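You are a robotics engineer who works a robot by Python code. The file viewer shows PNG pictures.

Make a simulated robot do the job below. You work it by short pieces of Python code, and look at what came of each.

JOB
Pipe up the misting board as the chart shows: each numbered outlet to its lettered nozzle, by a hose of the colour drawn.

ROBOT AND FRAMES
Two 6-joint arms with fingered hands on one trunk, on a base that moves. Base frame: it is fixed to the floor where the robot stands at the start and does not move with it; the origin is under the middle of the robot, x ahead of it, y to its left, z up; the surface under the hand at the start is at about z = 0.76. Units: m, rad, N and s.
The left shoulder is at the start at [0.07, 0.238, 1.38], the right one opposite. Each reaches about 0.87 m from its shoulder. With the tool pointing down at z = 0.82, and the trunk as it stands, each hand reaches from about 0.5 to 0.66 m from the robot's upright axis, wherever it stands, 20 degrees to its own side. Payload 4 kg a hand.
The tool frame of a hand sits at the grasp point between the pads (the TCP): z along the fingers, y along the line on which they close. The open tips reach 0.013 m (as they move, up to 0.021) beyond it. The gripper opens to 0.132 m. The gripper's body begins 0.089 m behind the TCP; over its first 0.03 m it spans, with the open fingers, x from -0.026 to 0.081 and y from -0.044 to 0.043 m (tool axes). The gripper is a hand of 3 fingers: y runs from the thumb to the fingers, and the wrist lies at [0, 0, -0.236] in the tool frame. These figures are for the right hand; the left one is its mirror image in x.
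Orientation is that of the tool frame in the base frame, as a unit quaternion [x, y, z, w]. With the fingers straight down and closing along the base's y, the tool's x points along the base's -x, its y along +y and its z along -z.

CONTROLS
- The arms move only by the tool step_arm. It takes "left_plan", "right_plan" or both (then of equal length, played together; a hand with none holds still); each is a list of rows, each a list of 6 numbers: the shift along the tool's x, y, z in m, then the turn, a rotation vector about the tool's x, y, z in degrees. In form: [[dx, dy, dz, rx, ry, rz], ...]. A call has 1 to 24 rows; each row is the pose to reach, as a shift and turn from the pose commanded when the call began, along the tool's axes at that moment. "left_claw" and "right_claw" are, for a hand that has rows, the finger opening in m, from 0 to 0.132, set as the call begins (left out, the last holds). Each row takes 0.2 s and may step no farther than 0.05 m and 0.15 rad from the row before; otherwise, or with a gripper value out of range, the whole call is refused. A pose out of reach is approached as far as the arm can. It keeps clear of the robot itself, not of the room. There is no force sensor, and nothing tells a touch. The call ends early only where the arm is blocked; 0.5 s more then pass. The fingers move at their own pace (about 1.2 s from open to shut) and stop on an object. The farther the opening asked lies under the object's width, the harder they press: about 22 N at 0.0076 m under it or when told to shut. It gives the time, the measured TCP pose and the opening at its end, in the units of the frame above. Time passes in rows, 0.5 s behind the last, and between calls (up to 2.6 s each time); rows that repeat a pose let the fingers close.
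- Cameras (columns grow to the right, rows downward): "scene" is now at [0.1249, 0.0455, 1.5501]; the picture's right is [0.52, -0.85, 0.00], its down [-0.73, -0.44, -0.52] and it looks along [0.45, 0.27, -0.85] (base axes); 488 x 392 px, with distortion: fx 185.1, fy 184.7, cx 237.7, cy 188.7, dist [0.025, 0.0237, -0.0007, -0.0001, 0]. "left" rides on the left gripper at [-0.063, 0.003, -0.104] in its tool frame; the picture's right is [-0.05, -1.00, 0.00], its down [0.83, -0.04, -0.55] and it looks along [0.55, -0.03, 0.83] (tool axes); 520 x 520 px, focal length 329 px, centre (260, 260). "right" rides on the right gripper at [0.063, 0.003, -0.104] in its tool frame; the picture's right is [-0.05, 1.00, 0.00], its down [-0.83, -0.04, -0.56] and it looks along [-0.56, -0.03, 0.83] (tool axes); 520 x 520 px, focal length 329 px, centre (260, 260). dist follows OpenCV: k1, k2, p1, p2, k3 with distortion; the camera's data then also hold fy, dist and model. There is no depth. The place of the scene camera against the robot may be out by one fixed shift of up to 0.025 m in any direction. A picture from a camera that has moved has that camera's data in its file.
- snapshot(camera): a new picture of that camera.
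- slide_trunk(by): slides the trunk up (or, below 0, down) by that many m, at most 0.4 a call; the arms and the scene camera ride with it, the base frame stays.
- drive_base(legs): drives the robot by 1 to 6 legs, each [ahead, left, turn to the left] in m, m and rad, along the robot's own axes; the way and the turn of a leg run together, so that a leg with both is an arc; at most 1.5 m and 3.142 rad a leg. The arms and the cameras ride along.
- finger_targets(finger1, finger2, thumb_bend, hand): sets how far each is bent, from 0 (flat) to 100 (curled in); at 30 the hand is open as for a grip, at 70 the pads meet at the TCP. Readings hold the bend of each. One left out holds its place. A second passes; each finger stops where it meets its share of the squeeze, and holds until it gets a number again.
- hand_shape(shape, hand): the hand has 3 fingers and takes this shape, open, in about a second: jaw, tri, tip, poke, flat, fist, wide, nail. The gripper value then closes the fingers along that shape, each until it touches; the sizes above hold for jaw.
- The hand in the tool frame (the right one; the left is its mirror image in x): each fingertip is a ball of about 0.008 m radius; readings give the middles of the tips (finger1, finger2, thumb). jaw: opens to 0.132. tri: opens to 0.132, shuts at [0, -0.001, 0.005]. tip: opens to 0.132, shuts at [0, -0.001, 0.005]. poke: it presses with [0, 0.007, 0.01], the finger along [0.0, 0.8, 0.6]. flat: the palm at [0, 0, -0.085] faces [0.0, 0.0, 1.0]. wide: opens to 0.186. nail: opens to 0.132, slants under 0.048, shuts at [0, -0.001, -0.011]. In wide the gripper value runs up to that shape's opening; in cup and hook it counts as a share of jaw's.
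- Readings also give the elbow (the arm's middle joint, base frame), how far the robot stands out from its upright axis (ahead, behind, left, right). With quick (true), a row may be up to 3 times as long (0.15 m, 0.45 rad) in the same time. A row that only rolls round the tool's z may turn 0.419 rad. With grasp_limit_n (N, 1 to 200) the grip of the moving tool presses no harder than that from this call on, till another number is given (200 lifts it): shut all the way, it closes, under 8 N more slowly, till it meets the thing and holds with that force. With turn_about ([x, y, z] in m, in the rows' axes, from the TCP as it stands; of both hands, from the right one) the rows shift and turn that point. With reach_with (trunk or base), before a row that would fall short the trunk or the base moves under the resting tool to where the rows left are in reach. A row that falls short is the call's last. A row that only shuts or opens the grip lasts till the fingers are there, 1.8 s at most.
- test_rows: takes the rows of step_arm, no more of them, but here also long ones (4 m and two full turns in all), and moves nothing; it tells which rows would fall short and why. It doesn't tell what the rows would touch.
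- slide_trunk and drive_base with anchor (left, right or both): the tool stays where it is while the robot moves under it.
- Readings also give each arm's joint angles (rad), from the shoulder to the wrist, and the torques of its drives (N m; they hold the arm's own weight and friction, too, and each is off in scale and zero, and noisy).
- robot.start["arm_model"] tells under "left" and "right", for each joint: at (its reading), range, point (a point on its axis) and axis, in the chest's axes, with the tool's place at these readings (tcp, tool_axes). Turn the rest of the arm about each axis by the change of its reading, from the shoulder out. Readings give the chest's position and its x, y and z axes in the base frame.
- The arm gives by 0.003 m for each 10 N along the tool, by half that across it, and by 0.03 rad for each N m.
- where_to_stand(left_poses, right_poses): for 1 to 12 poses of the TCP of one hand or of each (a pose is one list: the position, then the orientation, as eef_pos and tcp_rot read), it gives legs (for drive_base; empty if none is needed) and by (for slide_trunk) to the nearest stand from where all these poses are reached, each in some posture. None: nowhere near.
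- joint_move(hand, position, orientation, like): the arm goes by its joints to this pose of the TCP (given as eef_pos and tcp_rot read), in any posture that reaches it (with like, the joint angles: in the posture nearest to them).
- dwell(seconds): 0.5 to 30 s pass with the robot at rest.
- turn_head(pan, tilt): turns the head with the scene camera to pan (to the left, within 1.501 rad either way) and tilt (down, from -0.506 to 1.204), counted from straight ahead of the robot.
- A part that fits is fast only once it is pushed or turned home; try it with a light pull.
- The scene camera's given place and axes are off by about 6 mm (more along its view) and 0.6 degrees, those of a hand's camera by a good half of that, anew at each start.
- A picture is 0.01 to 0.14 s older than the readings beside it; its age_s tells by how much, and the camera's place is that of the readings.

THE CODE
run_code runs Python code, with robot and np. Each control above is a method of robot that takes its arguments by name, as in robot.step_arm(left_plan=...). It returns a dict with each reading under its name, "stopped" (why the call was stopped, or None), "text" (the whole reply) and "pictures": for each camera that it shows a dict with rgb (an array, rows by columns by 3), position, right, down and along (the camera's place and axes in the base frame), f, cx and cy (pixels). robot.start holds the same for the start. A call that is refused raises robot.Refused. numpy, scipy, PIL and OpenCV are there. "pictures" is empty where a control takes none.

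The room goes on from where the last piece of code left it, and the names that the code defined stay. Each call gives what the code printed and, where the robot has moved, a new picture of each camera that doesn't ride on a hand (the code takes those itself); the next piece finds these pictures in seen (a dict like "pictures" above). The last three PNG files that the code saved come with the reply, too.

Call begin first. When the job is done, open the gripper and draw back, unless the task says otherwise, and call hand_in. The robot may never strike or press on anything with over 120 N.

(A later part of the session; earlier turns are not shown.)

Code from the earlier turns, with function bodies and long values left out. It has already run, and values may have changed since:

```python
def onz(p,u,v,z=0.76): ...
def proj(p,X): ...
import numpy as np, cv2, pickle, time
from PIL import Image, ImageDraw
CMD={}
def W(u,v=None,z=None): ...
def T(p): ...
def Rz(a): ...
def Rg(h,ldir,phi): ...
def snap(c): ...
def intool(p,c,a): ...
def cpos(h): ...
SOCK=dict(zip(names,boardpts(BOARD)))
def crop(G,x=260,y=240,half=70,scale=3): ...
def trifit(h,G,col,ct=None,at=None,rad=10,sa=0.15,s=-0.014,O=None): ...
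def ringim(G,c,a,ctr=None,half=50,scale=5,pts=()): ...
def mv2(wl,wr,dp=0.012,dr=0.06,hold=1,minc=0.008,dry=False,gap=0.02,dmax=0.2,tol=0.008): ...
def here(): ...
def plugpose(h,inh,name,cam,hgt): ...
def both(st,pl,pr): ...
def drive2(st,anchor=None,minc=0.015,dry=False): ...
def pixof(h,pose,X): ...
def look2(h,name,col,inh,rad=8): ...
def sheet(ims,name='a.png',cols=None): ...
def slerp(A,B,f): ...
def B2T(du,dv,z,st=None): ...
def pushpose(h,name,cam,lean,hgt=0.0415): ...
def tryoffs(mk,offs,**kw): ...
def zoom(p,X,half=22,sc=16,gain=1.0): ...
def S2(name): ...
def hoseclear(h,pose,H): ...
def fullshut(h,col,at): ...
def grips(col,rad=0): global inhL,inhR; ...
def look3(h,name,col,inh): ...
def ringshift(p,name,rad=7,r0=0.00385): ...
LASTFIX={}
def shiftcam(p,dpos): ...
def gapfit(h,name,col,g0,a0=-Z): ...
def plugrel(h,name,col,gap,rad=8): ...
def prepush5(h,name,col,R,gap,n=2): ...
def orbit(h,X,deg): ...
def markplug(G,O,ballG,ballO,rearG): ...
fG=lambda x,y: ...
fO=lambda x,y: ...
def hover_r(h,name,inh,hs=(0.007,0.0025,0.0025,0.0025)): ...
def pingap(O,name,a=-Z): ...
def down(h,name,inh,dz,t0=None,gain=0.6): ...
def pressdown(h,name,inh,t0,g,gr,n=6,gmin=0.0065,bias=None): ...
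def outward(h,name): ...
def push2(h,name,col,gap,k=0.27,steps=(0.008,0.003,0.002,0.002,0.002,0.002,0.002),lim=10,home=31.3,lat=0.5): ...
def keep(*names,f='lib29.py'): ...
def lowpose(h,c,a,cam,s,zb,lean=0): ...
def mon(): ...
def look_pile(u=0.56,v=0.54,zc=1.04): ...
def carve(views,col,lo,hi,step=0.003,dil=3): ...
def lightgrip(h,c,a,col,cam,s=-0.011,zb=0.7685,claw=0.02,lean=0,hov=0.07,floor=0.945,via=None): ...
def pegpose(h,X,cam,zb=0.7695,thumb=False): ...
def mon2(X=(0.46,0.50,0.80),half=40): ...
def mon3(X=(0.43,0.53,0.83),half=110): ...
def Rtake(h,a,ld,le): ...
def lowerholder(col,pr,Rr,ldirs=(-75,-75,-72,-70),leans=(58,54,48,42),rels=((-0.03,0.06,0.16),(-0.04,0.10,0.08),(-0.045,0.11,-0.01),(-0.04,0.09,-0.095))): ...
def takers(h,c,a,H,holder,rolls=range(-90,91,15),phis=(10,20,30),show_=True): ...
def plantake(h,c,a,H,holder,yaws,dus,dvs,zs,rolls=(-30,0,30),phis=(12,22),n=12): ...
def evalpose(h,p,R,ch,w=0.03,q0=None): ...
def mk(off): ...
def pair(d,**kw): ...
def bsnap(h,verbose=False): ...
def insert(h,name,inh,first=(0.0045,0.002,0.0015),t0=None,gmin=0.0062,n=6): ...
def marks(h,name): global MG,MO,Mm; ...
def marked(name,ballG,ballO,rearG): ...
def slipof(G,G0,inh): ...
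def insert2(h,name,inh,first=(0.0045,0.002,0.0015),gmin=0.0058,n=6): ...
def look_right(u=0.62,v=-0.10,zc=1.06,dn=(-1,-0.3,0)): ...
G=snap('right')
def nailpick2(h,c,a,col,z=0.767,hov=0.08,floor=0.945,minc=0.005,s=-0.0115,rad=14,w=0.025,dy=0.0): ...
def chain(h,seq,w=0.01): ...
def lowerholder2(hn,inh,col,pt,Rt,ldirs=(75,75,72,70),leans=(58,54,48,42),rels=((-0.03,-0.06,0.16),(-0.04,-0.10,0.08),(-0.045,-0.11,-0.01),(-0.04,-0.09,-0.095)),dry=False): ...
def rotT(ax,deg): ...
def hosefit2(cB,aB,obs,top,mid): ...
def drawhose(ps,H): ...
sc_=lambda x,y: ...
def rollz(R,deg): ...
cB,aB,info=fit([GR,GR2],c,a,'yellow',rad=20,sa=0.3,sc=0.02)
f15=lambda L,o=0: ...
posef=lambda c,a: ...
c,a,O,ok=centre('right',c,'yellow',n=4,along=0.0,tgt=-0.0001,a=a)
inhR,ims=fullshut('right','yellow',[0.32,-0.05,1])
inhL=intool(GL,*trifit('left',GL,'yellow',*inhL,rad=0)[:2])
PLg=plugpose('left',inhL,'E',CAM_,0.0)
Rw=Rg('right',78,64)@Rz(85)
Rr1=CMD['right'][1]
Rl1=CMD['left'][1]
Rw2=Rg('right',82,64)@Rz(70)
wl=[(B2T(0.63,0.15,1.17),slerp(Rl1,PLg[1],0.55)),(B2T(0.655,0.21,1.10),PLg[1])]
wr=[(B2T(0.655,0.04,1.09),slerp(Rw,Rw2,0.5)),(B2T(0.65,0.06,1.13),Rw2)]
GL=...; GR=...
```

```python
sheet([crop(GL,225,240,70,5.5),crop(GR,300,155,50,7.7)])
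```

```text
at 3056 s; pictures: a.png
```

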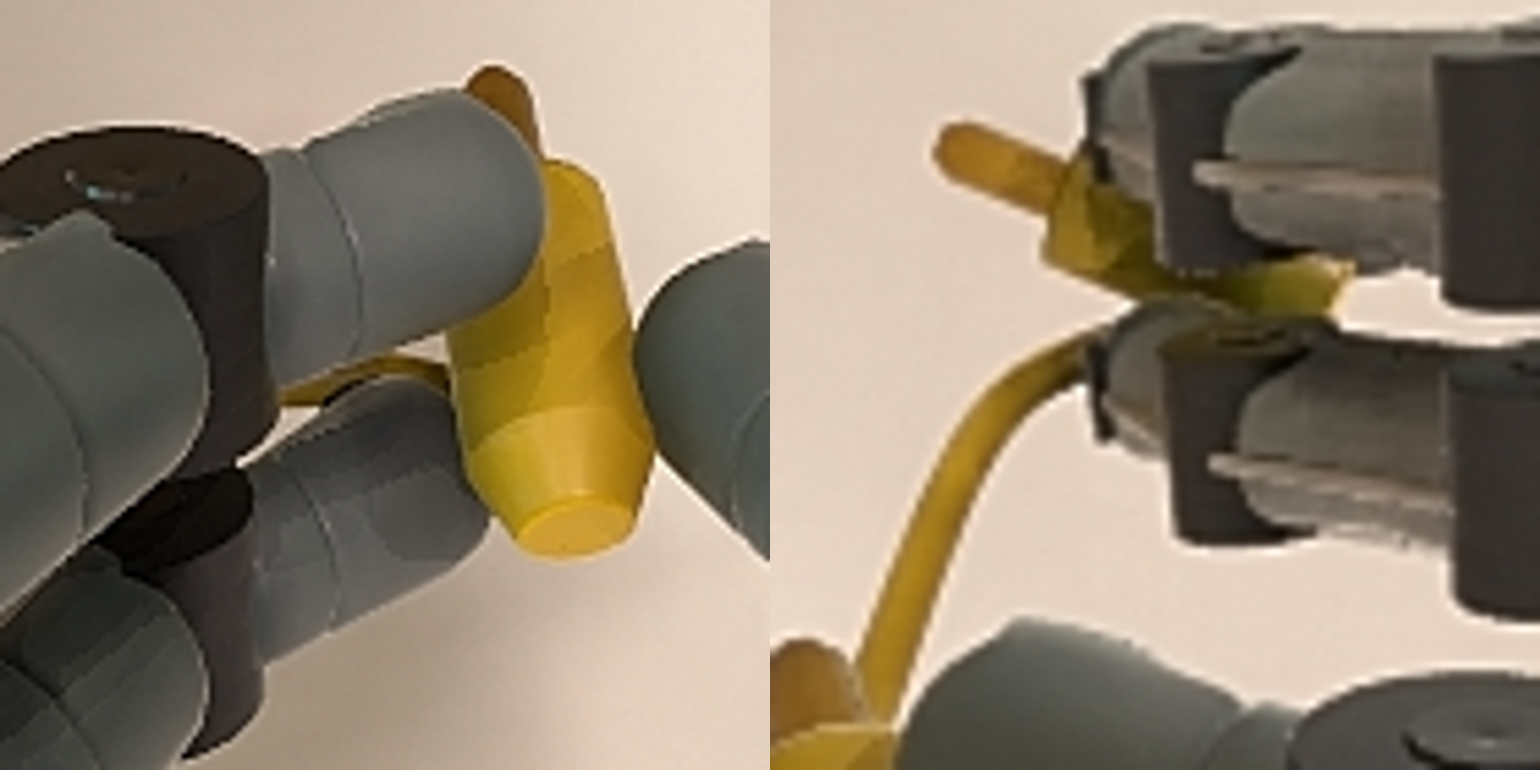

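```python
R150=Rz(-30)@PLg[1]
wl=[(B2T(0.63,0.185,1.09),R150),(B2T(0.625,0.18,1.07),R150)]; wr=[(B2T(0.67,0.055,1.15),Rw2),(B2T(0.67,0.055,1.175),Rw2)]
if mv2(wl,wr,dry=True,dmax=0.2):
    ims=[]
    for a_,b_ in zip(wl,wr):
        mv2([a_],[b_],dp=0.008,dr=0.05,hold=1,dmax=0.2); ims+=grips('yellow',rad=3)+[crop(snap('scene'),210,195,40,6.5)]
    sheet(ims,cols=3)
```

```text
left err 0.0000 margin 0.18 clear 0.118 chart q [ 0.39 -0.08  0.    1.54  0.06 -1.51 -2.04]
right err 0.0000 margin 0.21 clear 0.126 wall q [ 0.82 -0.14  0.    0.81  1.   -1.38 -1.76]
gap 0.066 max dist 0.169 rows 12
left 45.1 [-6.1  2.4 16.7] [-0.449  0.177  0.876] -0.0137 [  8.4  12.5 -14.1]
right 37.5 [ 4.1  0.5 17.7] [ 0.302 -0.176  0.937] -0.0138 [ 10.6  10.2 -11.7]
left 43.2 [-5.9  3.  16.3] [-0.446  0.232  0.865] -0.0134 [  8.4  12.5 -14.1]
right 45.5 [ 5.6 -0.4 17.1] [ 0.405 -0.217  0.888] -0.0139 [ 10.6  10.2 -11.7]
at 3061 s; pictures: scene, a.png
```

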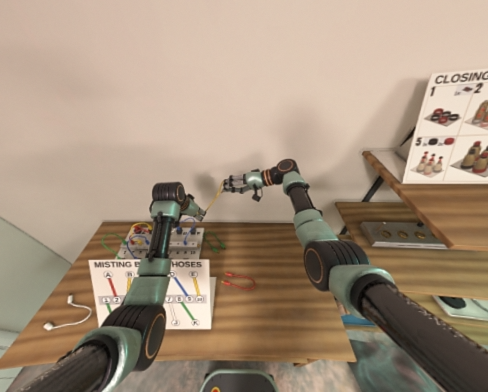

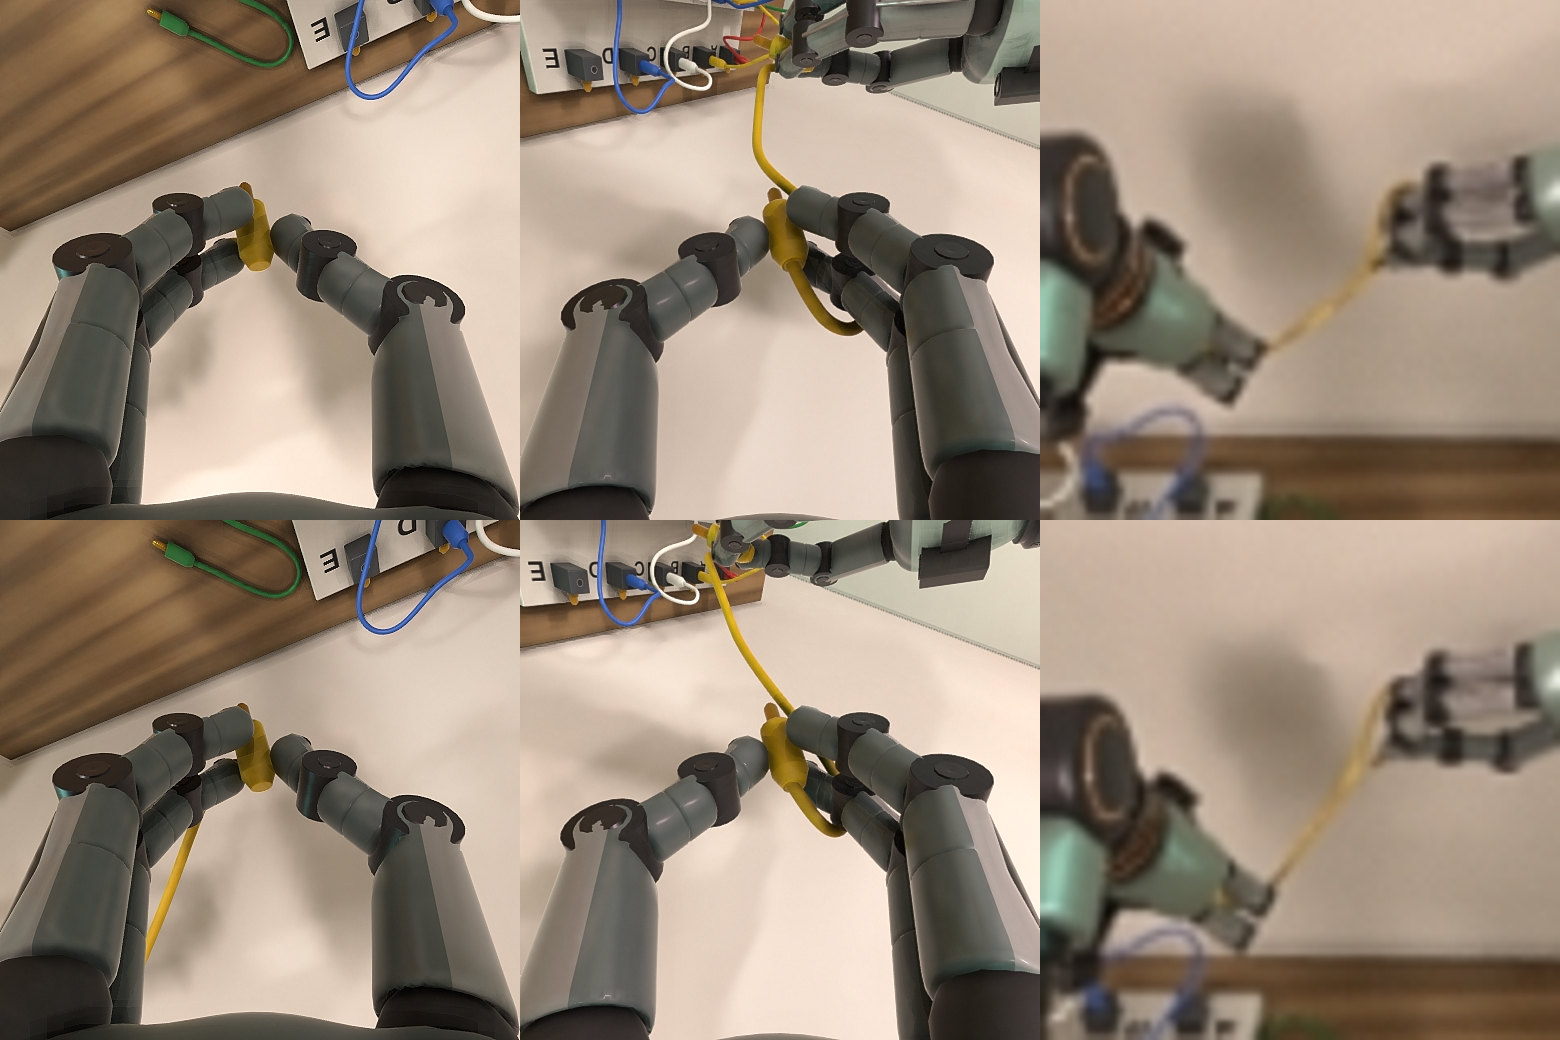

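```python
R115=Rz(-64)@PLg[1]
wl=[(B2T(0.635,0.165,1.09),R150),(B2T(0.64,0.165,1.10),R115)]; wr=[(B2T(0.67,0.055,1.14),Rw2),(B2T(0.675,0.055,1.12),Rw2)]
if mv2(wl,wr,dry=True,dmax=0.2):
    ims=[]
    for a_,b_ in zip(wl,wr):
        mv2([a_],[b_],dp=0.008,dr=0.05,hold=1,dmax=0.2); ims+=grips('yellow',rad=3)+[crop(snap('scene'),210,195,40,6.5)]
    sheet(ims,cols=3)
```

```text
left err 0.0000 margin 0.17 clear 0.125 chart q [ 0.58  0.01  0.    1.35  0.36 -1.64 -2.58]
right err 0.0000 margin 0.24 clear 0.121 wall q [ 0.93 -0.13  0.    0.43  1.08 -1.25 -2.  ]
gap 0.060 max dist 0.154 rows 13
left 37.6 [-5.9  3.  16.4] [-0.442  0.216  0.87 ] -0.0135 [  8.4  11.4 -14.1]
right 38.2 [ 5.5 -0.6 17.1] [ 0.4   -0.238  0.885] -0.0139 [ 10.6  10.2 -11.7]
left 35.8 [-6.1  3.1 16.1] [-0.46   0.217  0.861] -0.0133 [  8.4  11.4 -14.1]
right 37.8 [ 5.6 -0.7 17.3] [ 0.404 -0.246  0.881] -0.0141 [ 10.6  10.2 -11.7]
at 3068 s; pictures: scene, a.png
```

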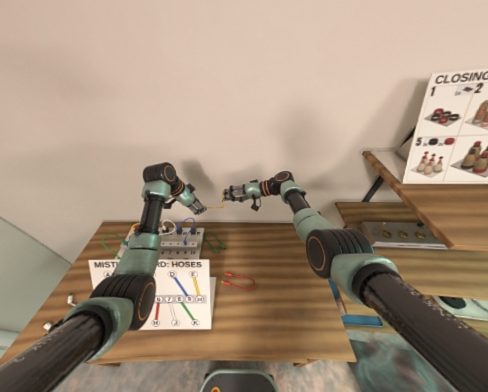

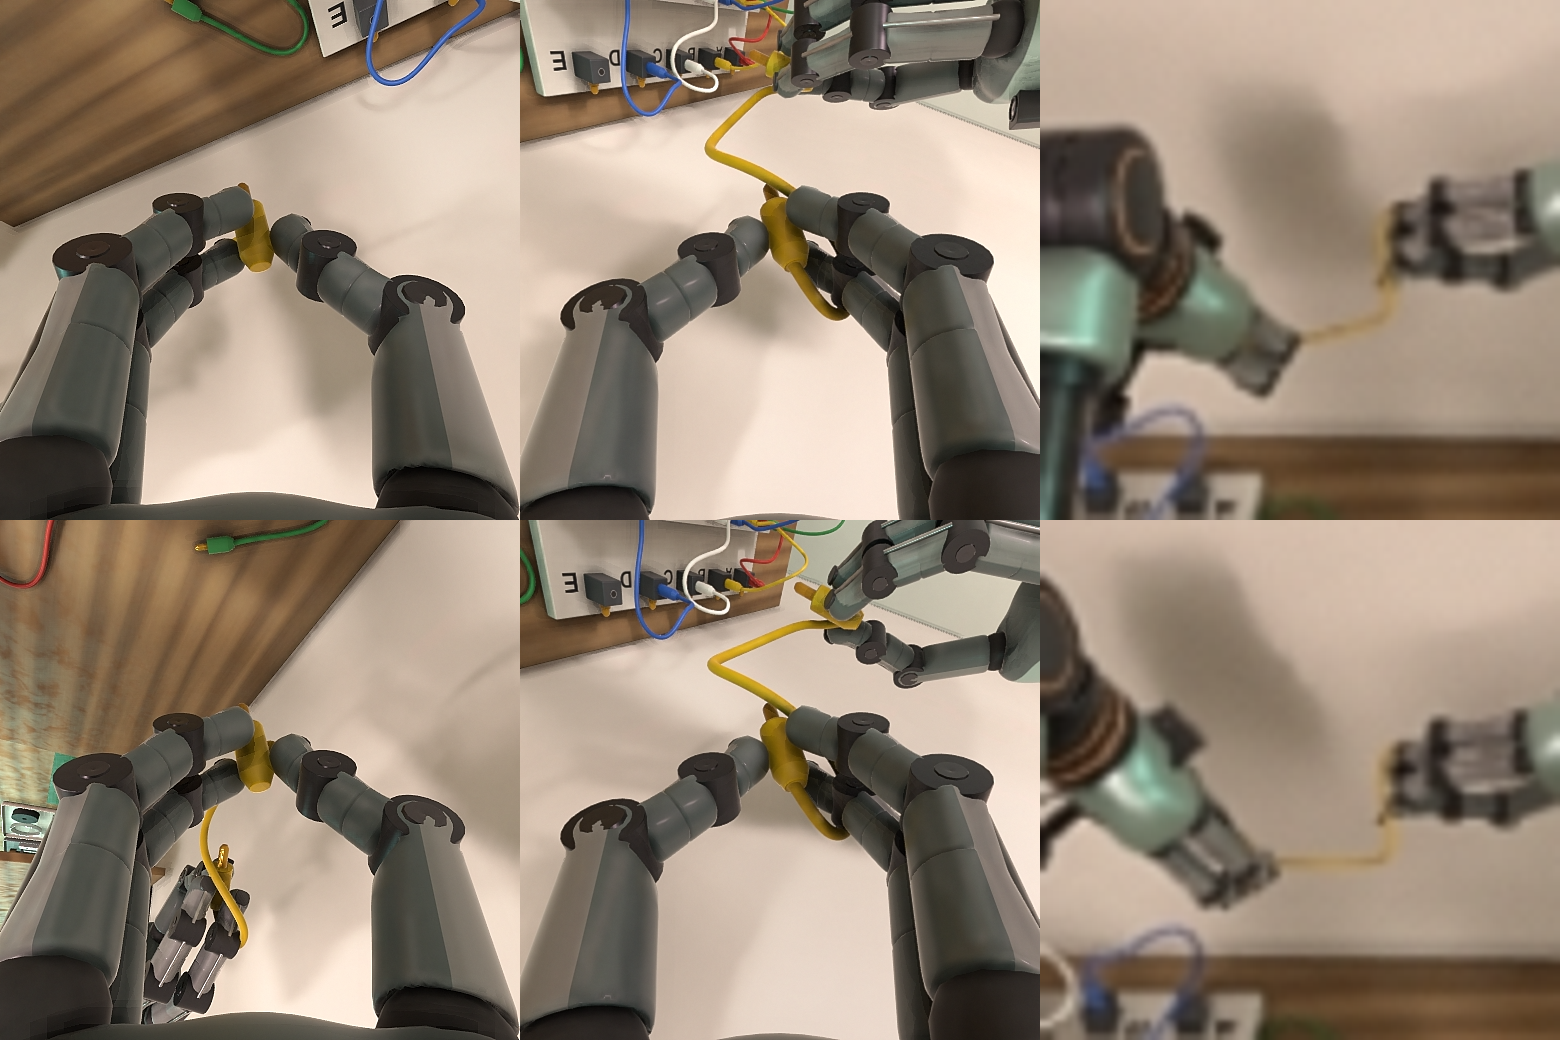

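```python
def curve3(p1,pts1,p2,pts2,z0=0.80,z1=0.96):
    cur=np.array(pts2,float); n=len(cur); cur=np.array([np.interp(np.linspace(0,n-1,300),np.arange(n),cur[:,k]) for k in (0,1)]).T; out=[]
    for px in pts1:
        zs=np.arange(z0,z1,0.001); X=np.array([onz(p1,*px,z) for z in zs]); d=np.linalg.norm(proj(p2,X)[:,None]-cur[None],axis=2).min(1); k=d.argmin(); print(px,T(X[k]).round(3),d[k].round(1)); out.append(T(X[k]))
    return np.array(out)
GLb=GL; GRb=GR
sheet([crop(GL,315,65,65,6),crop(GR,120,75,75,5.2)])
BL=curve3(GL,[(318,1),(300,25),(280,55),(272,85),(278,108),(295,116),(320,108),(345,95)],GR,[(105,12),(111,30),(111,60),(109,100),(115,125),(130,136),(145,128),(158,105)])
inhL=intool(*(lambda G:(G,*trifit('left',G,'yellow',*inhL,rad=0)[:2]))(snap('left'))); inhR=intool(*(lambda G:(G,*trifit('right',G,'yellow',*inhR,rad=0)[:2]))(snap('right'))); print(inhL,inhR)
```

```text
(318, 1) [0.735 0.129 0.829] 0.3
(300, 25) [0.749 0.113 0.843] 0.4
(280, 55) [0.768 0.097 0.857] 0.2
(272, 85) [0.793 0.092 0.864] 0.1
(278, 108) [0.811 0.1   0.872] 0.2
(295, 116) [0.827 0.122 0.861] 0.8
(320, 108) [0.811 0.144 0.869] 0.1
(345, 95) [0.802 0.17  0.858] 0.1
(array([-0.0061,  0.0031,  0.0161]), array([-0.4603,  0.2189,  0.8603])) (array([ 0.0056, -0.0007,  0.0173]), array([ 0.4033, -0.2463,  0.8813]))
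at 3068 s; pictures: a.png
```

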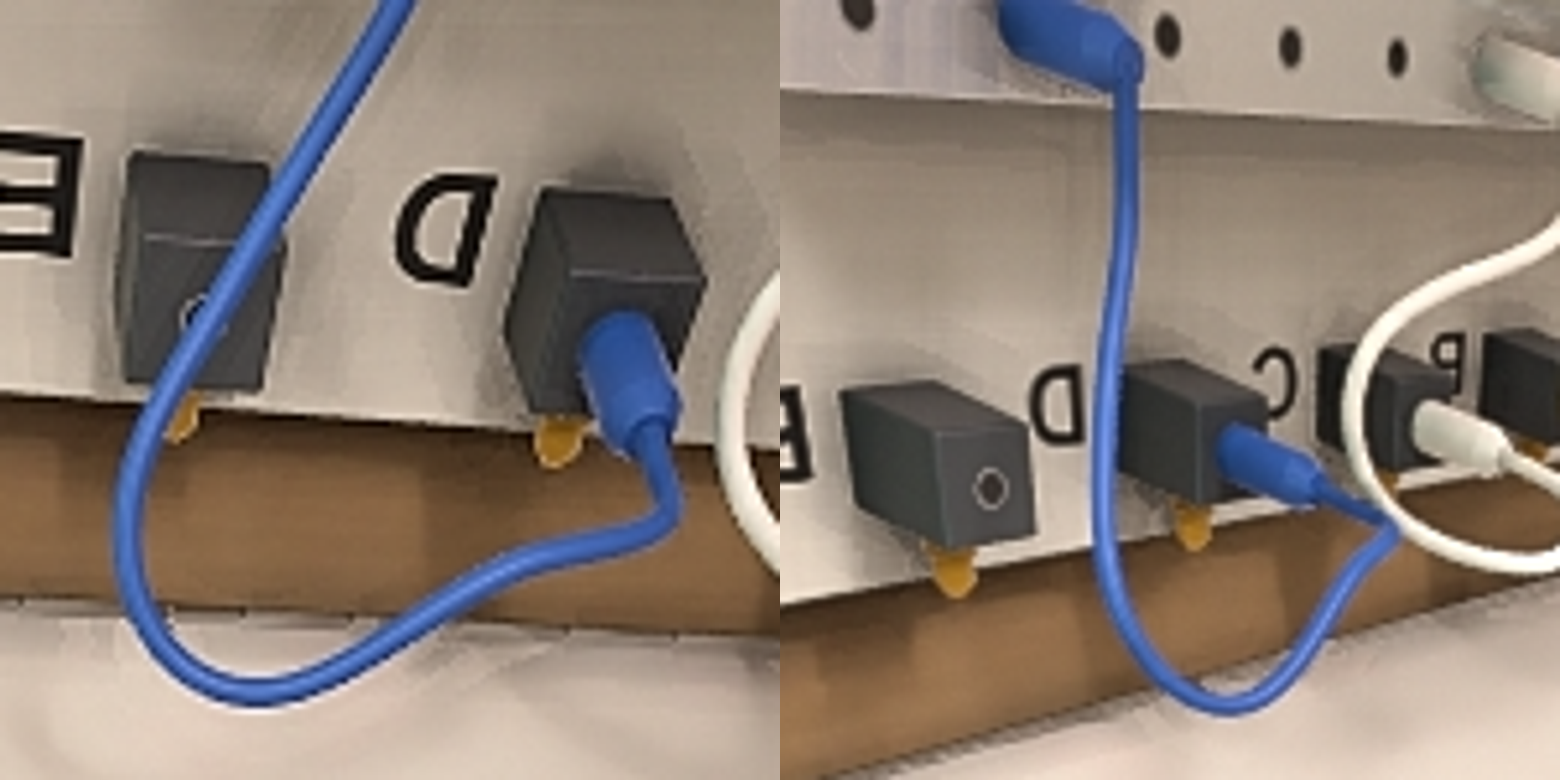

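```python
WH=curve3(GL,[(485,8),(460,18),(430,22),(400,33),(378,55),(374,78),(390,100),(415,108),(433,95)],GR,[(198,22),(200,35),(175,55),(157,75),(158,90),(168,102),(185,108),(198,98),(187,88)])
def dens(X,n=8): return np.concatenate([np.linspace(a,b,n) for a,b in zip(X[:-1],X[1:])])
def camclear(h,pose,X):
    p,R=pose; c=T(W(p)+R@np.array([0.063*(1 if h=='right' else -1),0,-0.104])); return c.round(3),np.linalg.norm(X-c,axis=1).min().round(3)
for cam in (108,118,130,145):
    P0=plugpose('left',inhL,'E',cam,-0.008); print(cam,P0[0].round(3),'wrist',(P0[0]-0.236*T(P0[1][:,2])).round(3),'blue',round(hoseclear('left',P0,dens(BL)),3),'white',round(hoseclear('left',P0,dens(WH)),3),camclear('left',P0,dens(WH)))
    for st in ((0.20,0.0,1.45,0),(0.20,-0.04,1.45,0),(0.22,-0.04,1.47,0),(0.18,-0.04,1.44,0)):
        both(st,P0,(np.array([0.785,st[1]+0.045,0.90]),Rg('right',82,64)@Rz(50)))
```

```text
(485, 8) [0.726 0.28  0.837] 0.2
(460, 18) [0.737 0.265 0.832] 0.2
(430, 22) [0.733 0.224 0.856] 0.2
(400, 33) [0.742 0.2   0.858] 0.2
(378, 55) [0.773 0.199 0.834] 0.2
(374, 78) [0.793 0.202 0.84 ] 0.2
(390, 100) [0.776 0.193 0.905] 0.1
(415, 108) [0.826 0.266 0.836] 2.1
(433, 95) [0.801 0.268 0.851] 0.2
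108 [0.791 0.11  0.828] wrist [0.708 0.197 1.031] blue -0.009 white -0.003 (array([0.741, 0.202, 0.889]), np.float64(0.031))
(0.2, 0.0, 1.45, 0) True L None R None gap None d 0.097
(0.2, -0.04, 1.45, 0) True L None R None gap None d 0.127
(0.22, -0.04, 1.47, 0) True L None R None gap None d 0.127
(0.18, -0.04, 1.44, 0) True L None R None gap None d 0.127
118 [0.791 0.109 0.828] wrist [0.694 0.181 1.031] blue -0.012 white -0.002 (array([0.725, 0.192, 0.889]), np.float64(0.036))
(0.2, 0.0, 1.45, 0) True L ([0.35, -0.1, 0.0, 0.89, 0.29, -0.82, -2.79], 0.16, 0.026, 'chart') R None gap None d 0.097
(0.2, -0.04, 1.45, 0) True L ([0.34, -0.03, 0.0, 0.91, 0.38, -0.84, -2.84], 0.16, 0.024, 'chart') R None gap None d 0.127
(0.22, -0.04, 1.47, 0) True L ([0.3, -0.03, 0.0, 0.9, 0.4, -0.8, -2.87], 0.13, 0.031, 'chart') R None gap None d 0.127
(0.18, -0.04, 1.44, 0) True L ([0.41, -0.03, 0.0, 0.84, 0.38, -0.84, -2.84], 0.16, 0.024, 'chart') R None gap None d 0.127
130 [0.79  0.109 0.828] wrist [0.681 0.159 1.031] blue -0.014 white 0.011 (array([0.709, 0.176, 0.889]), np.float64(0.052))
(0.2, 0.0, 1.45, 0) True L ([0.3, -0.15, 0.0, 0.95, 0.1, -0.76, -2.49], 0.11, 0.017, 'chart') R None gap None d 0.096
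(0.2, -0.04, 1.45, 0) True L ([0.29, -0.07, 0.0, 0.98, 0.2, -0.79, -2.55], 0.19, 0.015, 'chart') R None gap None d 0.126
(0.22, -0.04, 1.47, 0) True L ([0.25, -0.07, 0.0, 0.97, 0.22, -0.74, -2.57], 0.19, 0.022, 'chart') R None gap None d 0.126
(0.18, -0.04, 1.44, 0) True L ([0.36, -0.07, 0.0, 0.92, 0.2, -0.79, -2.54], 0.2, 0.014, 'chart') R None gap None d 0.126
145 [0.79  0.109 0.828] wrist [0.672 0.128 1.031] blue -0.005 white 0.027 (array([0.694, 0.152, 0.889]), np.float64(0.075))
(0.2, 0.0, 1.45, 0) True L ([0.28, -0.21, 0.0, 0.96, -0.18, -0.72, -2.08], 0.05, 0.014, 'chart') R None gap None d 0.096
(0.2, -0.04, 1.45, 0) True L ([0.26, -0.13, 0.0, 1.01, -0.06, -0.74, -2.15], 0.12, 0.011, 'chart') R None gap None d 0.126
(0.22, -0.04, 1.47, 0) True L ([0.22, -0.13, 0.0, 1.0, -0.06, -0.69, -2.15], 0.12, 0.019, 'chart') R None gap None d 0.126
(0.18, -0.04, 1.44, 0) True L ([0.33, -0.13, 0.0, 0.95, -0.06, -0.75, -2.14], 0.13, 0.01, 'chart') R None gap None d 0.126
at 3068 s; pictures: none, as the robot has not moved
```

```python
CAM_=125; PLg=plugpose('left',inhL,'E',CAM_,0.0); sv=np.array([0.004,-0.055,0.012])
for ST in ((0.225,-0.06,1.46,0),(0.235,-0.06,1.455,0)):
  for PRw in ((np.array([0.768,-0.002,0.895]),Rg('right',80,58)@Rz(50)),(np.array([0.775,-0.005,0.90]),Rg('right',82,58)@Rz(55))):
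    both(ST,PLg,PRw); both(ST,(PLg[0]+sv,PLg[1]),(PRw[0]+sv,PRw[1])); both(ST,pushpose('left','E',CAM_,0,0.022),PRw); print(pixof('right',PRw,SOCK['E']+[0,0,0.012]))
```

```text
(0.225, -0.06, 1.46, 0) True L ([0.21, -0.02, 0.0, 1.08, 0.32, -0.85, -2.69], 0.24, 0.021, 'chart') R ([0.53, -0.16, 0.0, 0.51, 1.03, -1.04, -2.59], 0.15, 0.081, 'wall') gap 0.061 d 0.128
(0.225, -0.06, 1.46, 0) True L ([0.22, -0.13, 0.0, 1.1, 0.17, -0.86, -2.61], 0.13, 0.029, 'chart') R ([0.46, -0.08, 0.0, 0.69, 1.04, -1.16, -2.52], 0.21, 0.077, 'wall') gap 0.061 d 0.128
(0.225, -0.06, 1.46, 0) True L None R ([0.53, -0.16, 0.0, 0.51, 1.03, -1.04, -2.59], 0.15, 0.081, 'wall') gap None d 0.132
(array([248., 145.]), 0.25)
(0.225, -0.06, 1.46, 0) True L ([0.21, -0.02, 0.0, 1.08, 0.32, -0.85, -2.69], 0.24, 0.021, 'chart') R ([0.63, -0.15, 0.0, 0.36, 1.06, -1.04, -2.57], 0.18, 0.076, 'wall') gap 0.067 d 0.132
(0.225, -0.06, 1.46, 0) True L ([0.22, -0.13, 0.0, 1.1, 0.17, -0.86, -2.61], 0.13, 0.029, 'chart') R ([0.53, -0.07, 0.0, 0.6, 1.05, -1.18, -2.47], 0.24, 0.072, 'wall') gap 0.067 d 0.132
(0.225, -0.06, 1.46, 0) True L None R ([0.63, -0.15, 0.0, 0.36, 1.06, -1.04, -2.57], 0.18, 0.076, 'wall') gap None d 0.135
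(array([247., 138.]), 0.253)
(0.235, -0.06, 1.455, 0) True L ([0.17, -0.02, 0.0, 1.15, 0.31, -0.88, -2.68], 0.24, 0.017, 'chart') R ([0.44, -0.17, 0.0, 0.67, 0.98, -1.08, -2.51], 0.12, 0.081, 'wall') gap 0.061 d 0.128
(0.235, -0.06, 1.455, 0) True L ([0.18, -0.13, 0.0, 1.17, 0.16, -0.89, -2.61], 0.12, 0.025, 'chart') R ([0.39, -0.08, 0.0, 0.81, 1.02, -1.19, -2.47], 0.19, 0.077, 'wall') gap 0.061 d 0.128
(0.235, -0.06, 1.455, 0) True L ([0.65, -0.11, 0.0, 0.51, -0.09, -1.16, -2.43], 0.23, 0.035, 'wall') R ([0.44, -0.17, 0.0, 0.67, 0.98, -1.08, -2.51], 0.12, 0.081, 'wall') gap 0.047 d 0.132
(array([248., 145.]), 0.25)
(0.235, -0.06, 1.455, 0) True L ([0.17, -0.02, 0.0, 1.15, 0.31, -0.88, -2.68], 0.24, 0.017, 'chart') R ([0.5, -0.16, 0.0, 0.59, 0.99, -1.1, -2.46], 0.14, 0.076, 'wall') gap 0.067 d 0.132
(0.235, -0.06, 1.455, 0) True L ([0.18, -0.13, 0.0, 1.17, 0.16, -0.89, -2.61], 0.12, 0.025, 'chart') R ([0.45, -0.07, 0.0, 0.74, 1.02, -1.22, -2.41], 0.22, 0.072, 'wall') gap 0.067 d 0.132
(0.235, -0.06, 1.455, 0) True L ([0.65, -0.11, 0.0, 0.51, -0.09, -1.16, -2.43], 0.23, 0.035, 'wall') R ([0.5, -0.16, 0.0, 0.59, 0.99, -1.1, -2.46], 0.14, 0.076, 'wall') gap 0.052 d 0.135
(array([247., 138.]), 0.253)
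at 3068 s; pictures: none, as the robot has not moved
```

```python
ST=(0.228,-0.058,1.457,0); PRw=(np.array([0.771,-0.004,0.893]),Rg('right',81,58)@Rz(52))
sh=np.array([here()[0]-ST[0],here()[1]-ST[1],here()[2]-ST[2]]); pl0,pr0=cpos('left'),cpos('right'); Rl0,Rr0=CMD['left'][1],CMD['right'][1]
def mk(off):
    l=PLg[0]+sh+off; r=PRw[0]+sh+off
    return [((pl0+l)/2,slerp(Rl0,PLg[1],0.5)),(l,PLg[1])],[((pr0+r)/2,slerp(Rr0,PRw[1],0.5)),(r,PRw[1])]
wl,wr=tryoffs(mk,[(0.07,-0.02,0.15),(0.08,-0.02,0.17),(0.06,-0.01,0.17)],dmax=0.16); print(wl[-1][0],wr[-1][0])
mv2(wl,wr,dp=0.008,dr=0.05,hold=1); ims=grips('yellow',rad=3)+[crop(snap('scene'),205,205,40,6.5)]; sheet(ims,cols=3)
```

```text
left err 0.0000 margin 0.18 clear 0.090 chart q [ 0.36 -0.09  0.    1.38  0.17 -1.26 -2.53]
right err 0.0000 margin 0.19 clear 0.128 wall q [ 0.56 -0.13  0.    0.99  0.89 -1.37 -2.13]
gap 0.064 max dist 0.128 rows 8
[ 0.6946 -0.0098  1.0141] [ 0.6751 -0.123   1.0707]
left 35.2 [-5.8  3.2 16.3] [-0.437  0.223  0.871] -0.0134 [  8.4  11.4 -14.1]
right 37.1 [ 5.4 -0.6 17.1] [ 0.389 -0.237  0.89 ] -0.0138 [ 10.6  10.2 -11.7]
at 3072 s; pictures: scene, a.png
```

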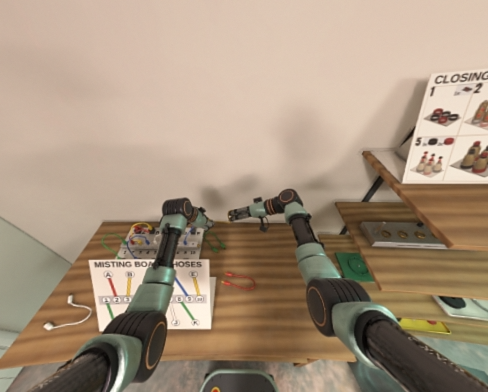

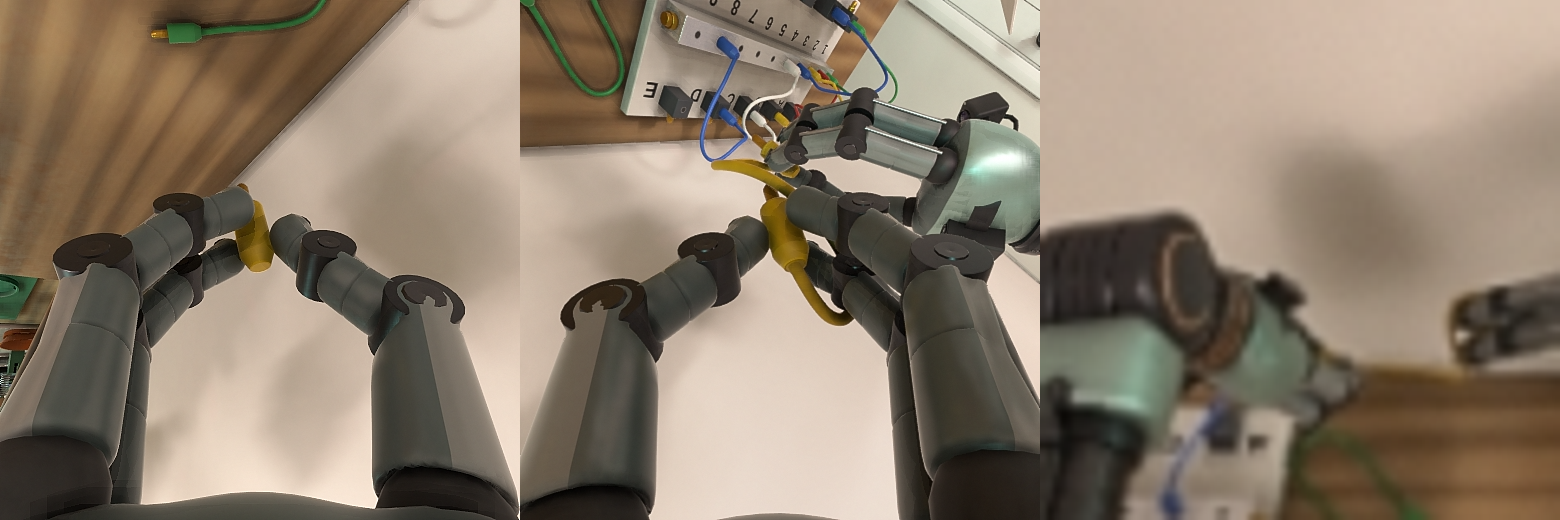

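```python
drive2((0.15,-0.09,1.47,0)); print(cpos('left'),cpos('right'))
PLg=plugpose('left',inhL,'E',CAM_,0.0)
def pair(d,**kw): return mv2([(PLg[0]+d,PLg[1])],[(PRw[0]+d,PRw[1])],**kw)
pair(np.array([-0.006,-0.058,0.12]),dp=0.012,dr=0.04,hold=0); drive2((0.195,-0.07,1.462,0),anchor='both')
pair(np.array([-0.002,-0.056,0.055]),dp=0.012,dr=0.04,hold=0); drive2(ST,anchor='both')
TARGET='E'; G=bsnap('left'); O=bsnap('right'); c,a,info=trifit('left',G,'yellow',*inhL,rad=0,O=O); print(info,a,G['holes'],O['holes']); inhL=intool(G,c,a)
sheet([Image.fromarray(G['rgb']),Image.fromarray(O['rgb']),ringim(O,c,a,half=36,scale=7),ringim(G,c,a,half=52,scale=5)],cols=2); print(trifit('right',O,'yellow',*inhR)[2])
```

```text
at [ 0.153 -0.082  1.473  0.115]
[0.7816 0.0581 1.0003] [ 0.7635 -0.0549  1.0594]
order turn fails reach left [ 0.25 -0.15  0.    1.38  0.09 -1.18 -2.55] 0.07
order move fails reach left [ 0.25 -0.16  0.    1.38  0.09 -1.17 -2.55] 0.07
Traceback (most recent call last):
  File "code608", line 4, in <module>
    pair(np.array([-0.006,-0.058,0.12]),dp=0.012,dr=0.04,hold=0); drive2((0.195,-0.07,1.462,0),anchor='both')
                                                                  ~~~~~~^^^^^^^^^^^^^^^^^^^^^^^^^^^^^^^^^^^^^
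Stop: drive refused
at 3076 s; pictures: scene
```

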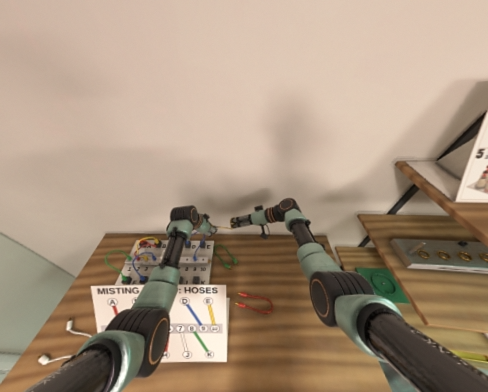

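```python
drive2((0.195,-0.09,1.462,0),anchor='both')
pair(np.array([-0.002,-0.056,0.055]),dp=0.012,dr=0.04,hold=0); drive2((0.228,-0.075,1.457,0),anchor='both')
TARGET='E'; G=bsnap('left'); O=bsnap('right'); c,a,info=trifit('left',G,'yellow',*inhL,rad=0,O=O); print(info,a,G['holes'],O['holes']); inhL=intool(G,c,a)
sheet([Image.fromarray(G['rgb']),Image.fromarray(O['rgb']),ringim(O,c,a,half=36,scale=7),ringim(G,c,a,half=52,scale=5)],cols=2); print(trifit('right',O,'yellow',*inhR)[2])
```

```text
at [ 0.194 -0.094  1.466  0.344]
at [ 0.225 -0.074  1.458  0.286]
{'n': [15, 45], 'med': 0.24, 'score': 47.8, 's': -0.0134, 'ct': array([-5.7,  2.9, 16.3]), 'at': array([-0.435,  0.211,  0.875])} [ 0.0134  0.0029 -0.9999] [] ['6', '7', 'E']
{'n': [46], 'med': 0.34, 'score': 34.6, 's': -0.0141, 'ct': array([ 5.4, -0.6, 17.4]), 'at': array([ 0.389, -0.239,  0.89 ])}
at 3083 s; pictures: scene, a.png
```

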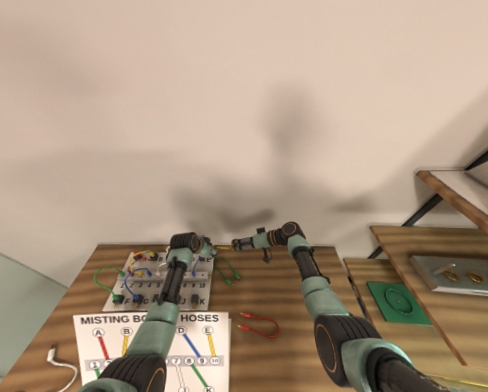

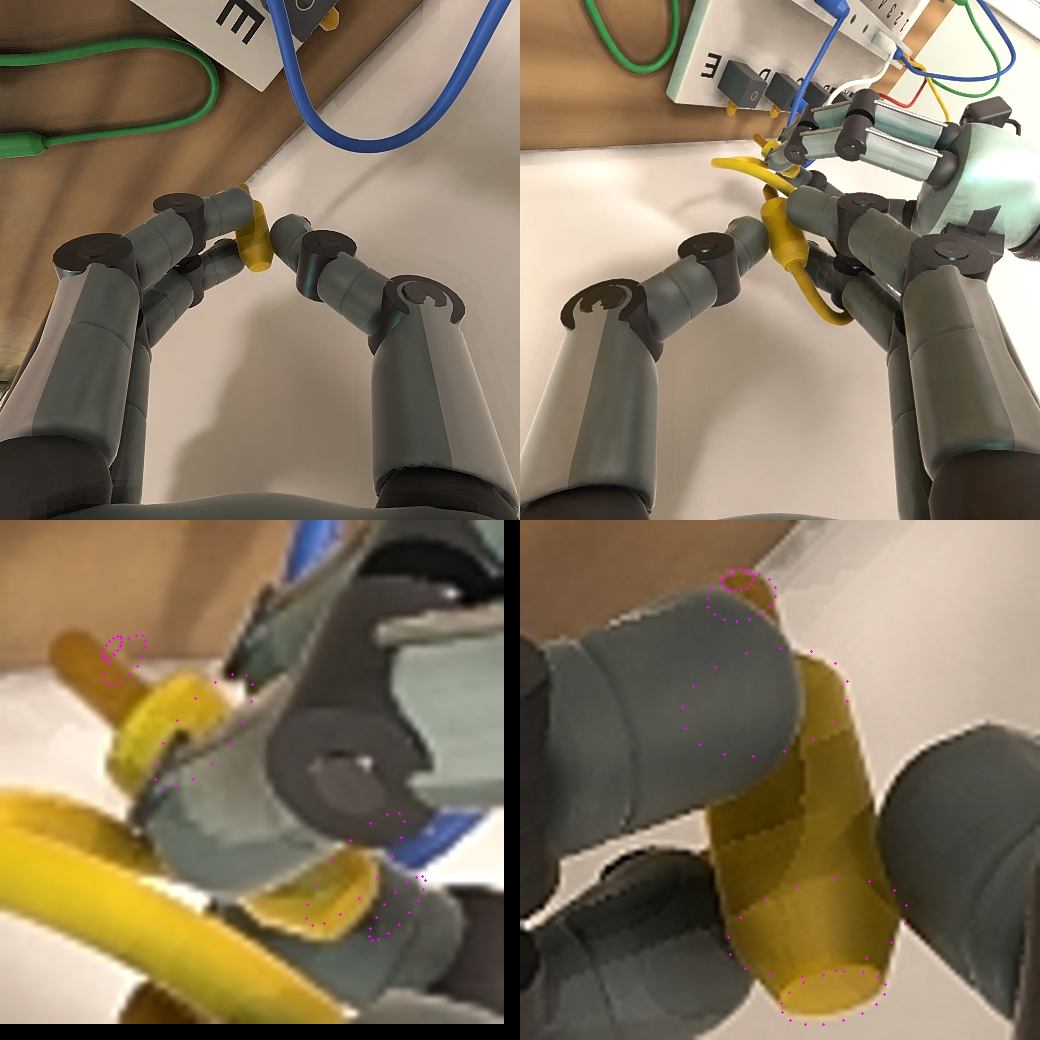

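```python
PLg=plugpose('left',inhL,'E',CAM_,0.0); ims=[]
for i,d in enumerate(([0.002,-0.052,0.014],[0.002,-0.03,0.013],[0.001,-0.012,0.013])):
    if i==2: drive2(ST,anchor='both')
    if not pair(np.array(d),dry=True,minc=0.003): break
    pair(np.array(d),dp=0.006,dr=0.03,hold=2,minc=0.003); G=bsnap('left'); O=bsnap('right'); c,a,info=trifit('left',G,'yellow',*inhL,rad=0); print(((c+0.0138*a-SOCK['E'])*1000).round(1),a.round(2),info['score'],info['at'],G['holes'],O['holes'])
    ims+=[crop(G,280,200,180,1.4),zoom(O,SOCK['E']+[0,0,0.03],half=63,sc=4)]
sheet(ims[::2]+ims[1::2],cols=max(1,len(ims)//2))
```

```text
left err 0.0000 margin 0.13 clear 0.031 chart q [ 0.2  -0.11  0.    1.16  0.17 -0.92 -2.61]
right err 0.0000 margin 0.17 clear 0.077 wall q [ 0.45 -0.1   0.    0.71  1.02 -1.17 -2.48]
gap 0.062 max dist 0.128 rows 4
[  0.5 -53.7  13.9] [-0.01 -0.   -1.  ] 30.0 [-0.435  0.226  0.871] ['E'] ['6', 'E']
left err 0.0000 margin 0.17 clear 0.029 chart q [ 0.2  -0.06  0.    1.16  0.22 -0.93 -2.63]
right err 0.0000 margin 0.16 clear 0.077 wall q [ 0.47 -0.13  0.    0.67  1.   -1.13 -2.48]
gap 0.063 max dist 0.128 rows 2
[  0.4 -31.8  12.8] [-0.02 -0.   -1.  ] 30.1 [-0.441  0.227  0.868] ['E'] ['6', 'E']
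at [ 0.226 -0.059  1.457  0.057]
left err 0.0000 margin 0.18 clear 0.028 chart q [ 0.18 -0.06  0.    1.19  0.22 -0.94 -2.63]
right err 0.0000 margin 0.15 clear 0.077 wall q [ 0.44 -0.14  0.    0.72  0.98 -1.14 -2.46]
gap 0.063 max dist 0.128 rows 2
[ -0.1 -13.1  14.1] [-0.    0.01 -1.  ] 33.0 [-0.441  0.212  0.872] ['arc'] ['6', 'E']
at 3089 s; pictures: scene, a.png
```

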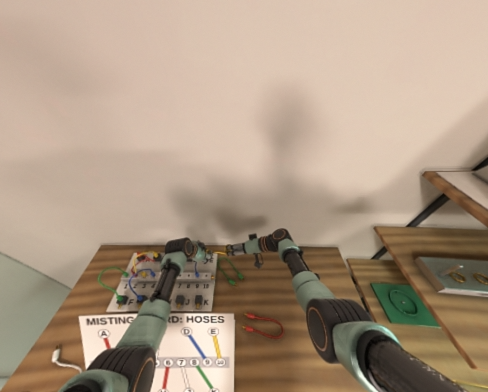

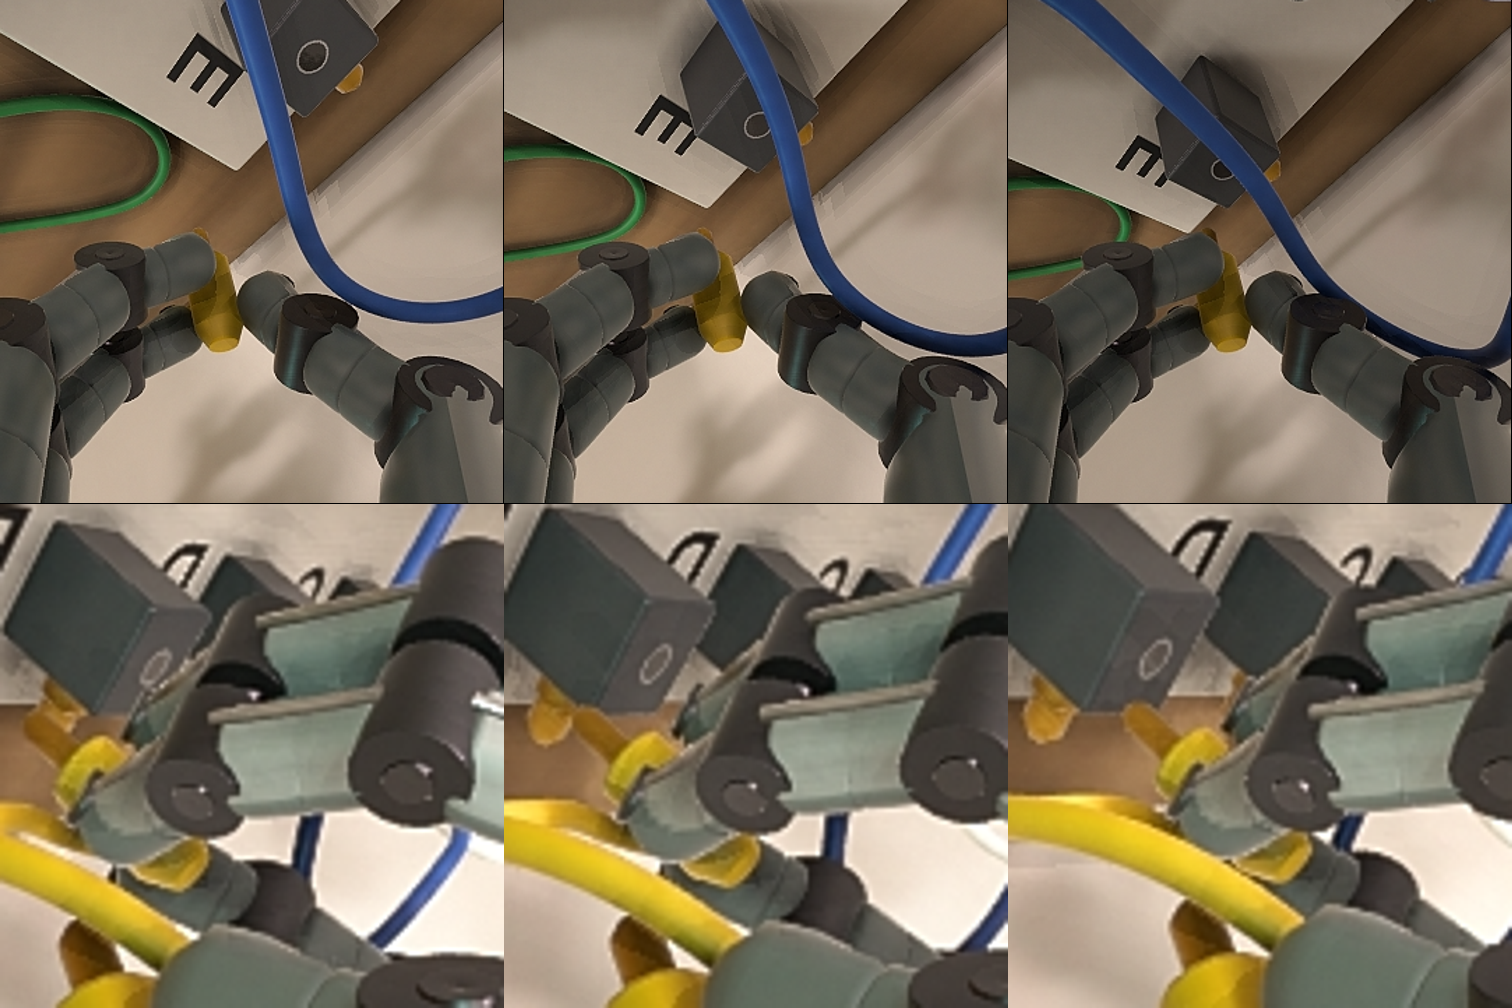

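```python
pair(np.array([0,0,0.010]),dp=0.005,dr=0.03,hold=2,minc=0.003)
LASTFIX.clear(); c,a,inh2,ims,O,G=look3('left','E','yellow',inhL); print(G['holes'],O['holes']); c,a,inh2,ims2,O,G=look2('left','E','yellow',inh2,rad=3); sheet(ims+ims2,cols=4)
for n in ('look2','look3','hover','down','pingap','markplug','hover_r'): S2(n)
```

```text
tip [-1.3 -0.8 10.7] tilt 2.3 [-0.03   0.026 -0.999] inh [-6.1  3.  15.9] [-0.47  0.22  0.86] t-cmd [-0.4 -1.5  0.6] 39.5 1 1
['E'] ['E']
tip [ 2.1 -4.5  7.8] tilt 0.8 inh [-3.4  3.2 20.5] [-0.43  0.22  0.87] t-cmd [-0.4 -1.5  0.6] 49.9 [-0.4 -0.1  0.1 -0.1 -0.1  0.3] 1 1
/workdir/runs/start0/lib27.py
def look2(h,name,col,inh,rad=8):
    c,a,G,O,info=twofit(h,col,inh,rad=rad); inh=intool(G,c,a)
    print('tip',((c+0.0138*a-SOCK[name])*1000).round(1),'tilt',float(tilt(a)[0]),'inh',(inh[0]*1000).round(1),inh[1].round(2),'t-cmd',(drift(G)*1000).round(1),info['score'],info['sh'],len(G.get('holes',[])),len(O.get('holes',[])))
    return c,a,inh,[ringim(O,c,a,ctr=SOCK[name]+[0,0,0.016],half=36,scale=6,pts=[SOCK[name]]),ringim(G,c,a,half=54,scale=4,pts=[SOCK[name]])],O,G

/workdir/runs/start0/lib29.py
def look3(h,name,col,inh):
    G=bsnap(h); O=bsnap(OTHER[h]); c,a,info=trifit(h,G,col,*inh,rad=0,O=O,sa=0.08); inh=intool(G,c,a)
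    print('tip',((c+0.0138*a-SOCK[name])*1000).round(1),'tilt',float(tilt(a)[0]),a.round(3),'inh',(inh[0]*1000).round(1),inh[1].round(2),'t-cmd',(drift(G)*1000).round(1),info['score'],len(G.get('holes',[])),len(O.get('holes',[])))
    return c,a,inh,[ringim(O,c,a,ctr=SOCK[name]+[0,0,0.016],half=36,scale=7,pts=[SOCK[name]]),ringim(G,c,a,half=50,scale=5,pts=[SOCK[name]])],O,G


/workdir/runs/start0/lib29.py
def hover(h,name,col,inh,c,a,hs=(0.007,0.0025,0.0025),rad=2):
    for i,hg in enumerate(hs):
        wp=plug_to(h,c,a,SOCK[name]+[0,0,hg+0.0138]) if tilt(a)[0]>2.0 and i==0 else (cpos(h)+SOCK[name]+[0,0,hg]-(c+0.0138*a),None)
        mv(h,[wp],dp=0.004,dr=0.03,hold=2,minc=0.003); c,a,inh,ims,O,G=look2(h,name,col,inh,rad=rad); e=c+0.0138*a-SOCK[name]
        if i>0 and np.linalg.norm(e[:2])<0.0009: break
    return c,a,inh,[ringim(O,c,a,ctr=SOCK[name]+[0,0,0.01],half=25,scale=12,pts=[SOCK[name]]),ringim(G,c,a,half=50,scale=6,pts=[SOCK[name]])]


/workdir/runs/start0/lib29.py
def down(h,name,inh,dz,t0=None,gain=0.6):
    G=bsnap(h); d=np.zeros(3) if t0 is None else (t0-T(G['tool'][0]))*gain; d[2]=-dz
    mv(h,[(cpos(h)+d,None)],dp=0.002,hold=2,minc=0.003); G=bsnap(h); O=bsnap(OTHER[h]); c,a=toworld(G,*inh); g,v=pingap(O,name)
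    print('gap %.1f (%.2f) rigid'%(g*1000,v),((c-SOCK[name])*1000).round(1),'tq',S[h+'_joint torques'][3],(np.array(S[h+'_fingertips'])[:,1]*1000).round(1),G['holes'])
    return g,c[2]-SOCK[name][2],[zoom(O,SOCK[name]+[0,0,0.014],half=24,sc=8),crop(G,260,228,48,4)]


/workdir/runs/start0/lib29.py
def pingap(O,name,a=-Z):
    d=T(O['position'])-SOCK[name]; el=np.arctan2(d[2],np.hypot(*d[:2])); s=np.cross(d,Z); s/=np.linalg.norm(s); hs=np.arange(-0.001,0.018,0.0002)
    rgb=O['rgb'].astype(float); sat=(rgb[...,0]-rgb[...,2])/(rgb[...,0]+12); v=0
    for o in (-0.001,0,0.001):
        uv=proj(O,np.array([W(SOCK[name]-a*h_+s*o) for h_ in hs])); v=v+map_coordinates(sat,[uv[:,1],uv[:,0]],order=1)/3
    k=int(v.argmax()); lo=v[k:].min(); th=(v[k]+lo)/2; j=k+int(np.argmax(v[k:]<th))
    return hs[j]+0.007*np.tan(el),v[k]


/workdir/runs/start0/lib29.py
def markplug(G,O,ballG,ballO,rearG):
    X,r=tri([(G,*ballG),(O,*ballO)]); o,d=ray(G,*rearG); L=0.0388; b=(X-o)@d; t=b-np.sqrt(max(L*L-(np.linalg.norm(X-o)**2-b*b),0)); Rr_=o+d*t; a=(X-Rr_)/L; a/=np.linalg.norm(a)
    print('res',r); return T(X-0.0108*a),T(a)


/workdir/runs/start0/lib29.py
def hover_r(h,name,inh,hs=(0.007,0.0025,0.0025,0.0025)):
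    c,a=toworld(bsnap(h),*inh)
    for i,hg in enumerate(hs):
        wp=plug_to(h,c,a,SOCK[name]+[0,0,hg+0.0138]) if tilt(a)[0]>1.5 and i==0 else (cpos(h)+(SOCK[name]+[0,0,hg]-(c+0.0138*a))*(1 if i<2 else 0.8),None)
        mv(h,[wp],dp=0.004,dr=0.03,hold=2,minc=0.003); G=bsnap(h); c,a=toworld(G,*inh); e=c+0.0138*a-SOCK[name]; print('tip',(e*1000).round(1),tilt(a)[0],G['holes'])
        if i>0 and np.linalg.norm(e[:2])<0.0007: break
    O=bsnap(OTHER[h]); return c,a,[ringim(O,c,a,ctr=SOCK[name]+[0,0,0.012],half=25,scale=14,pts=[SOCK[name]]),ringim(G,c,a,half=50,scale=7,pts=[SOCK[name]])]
at 3090 s; pictures: scene, a.png
```

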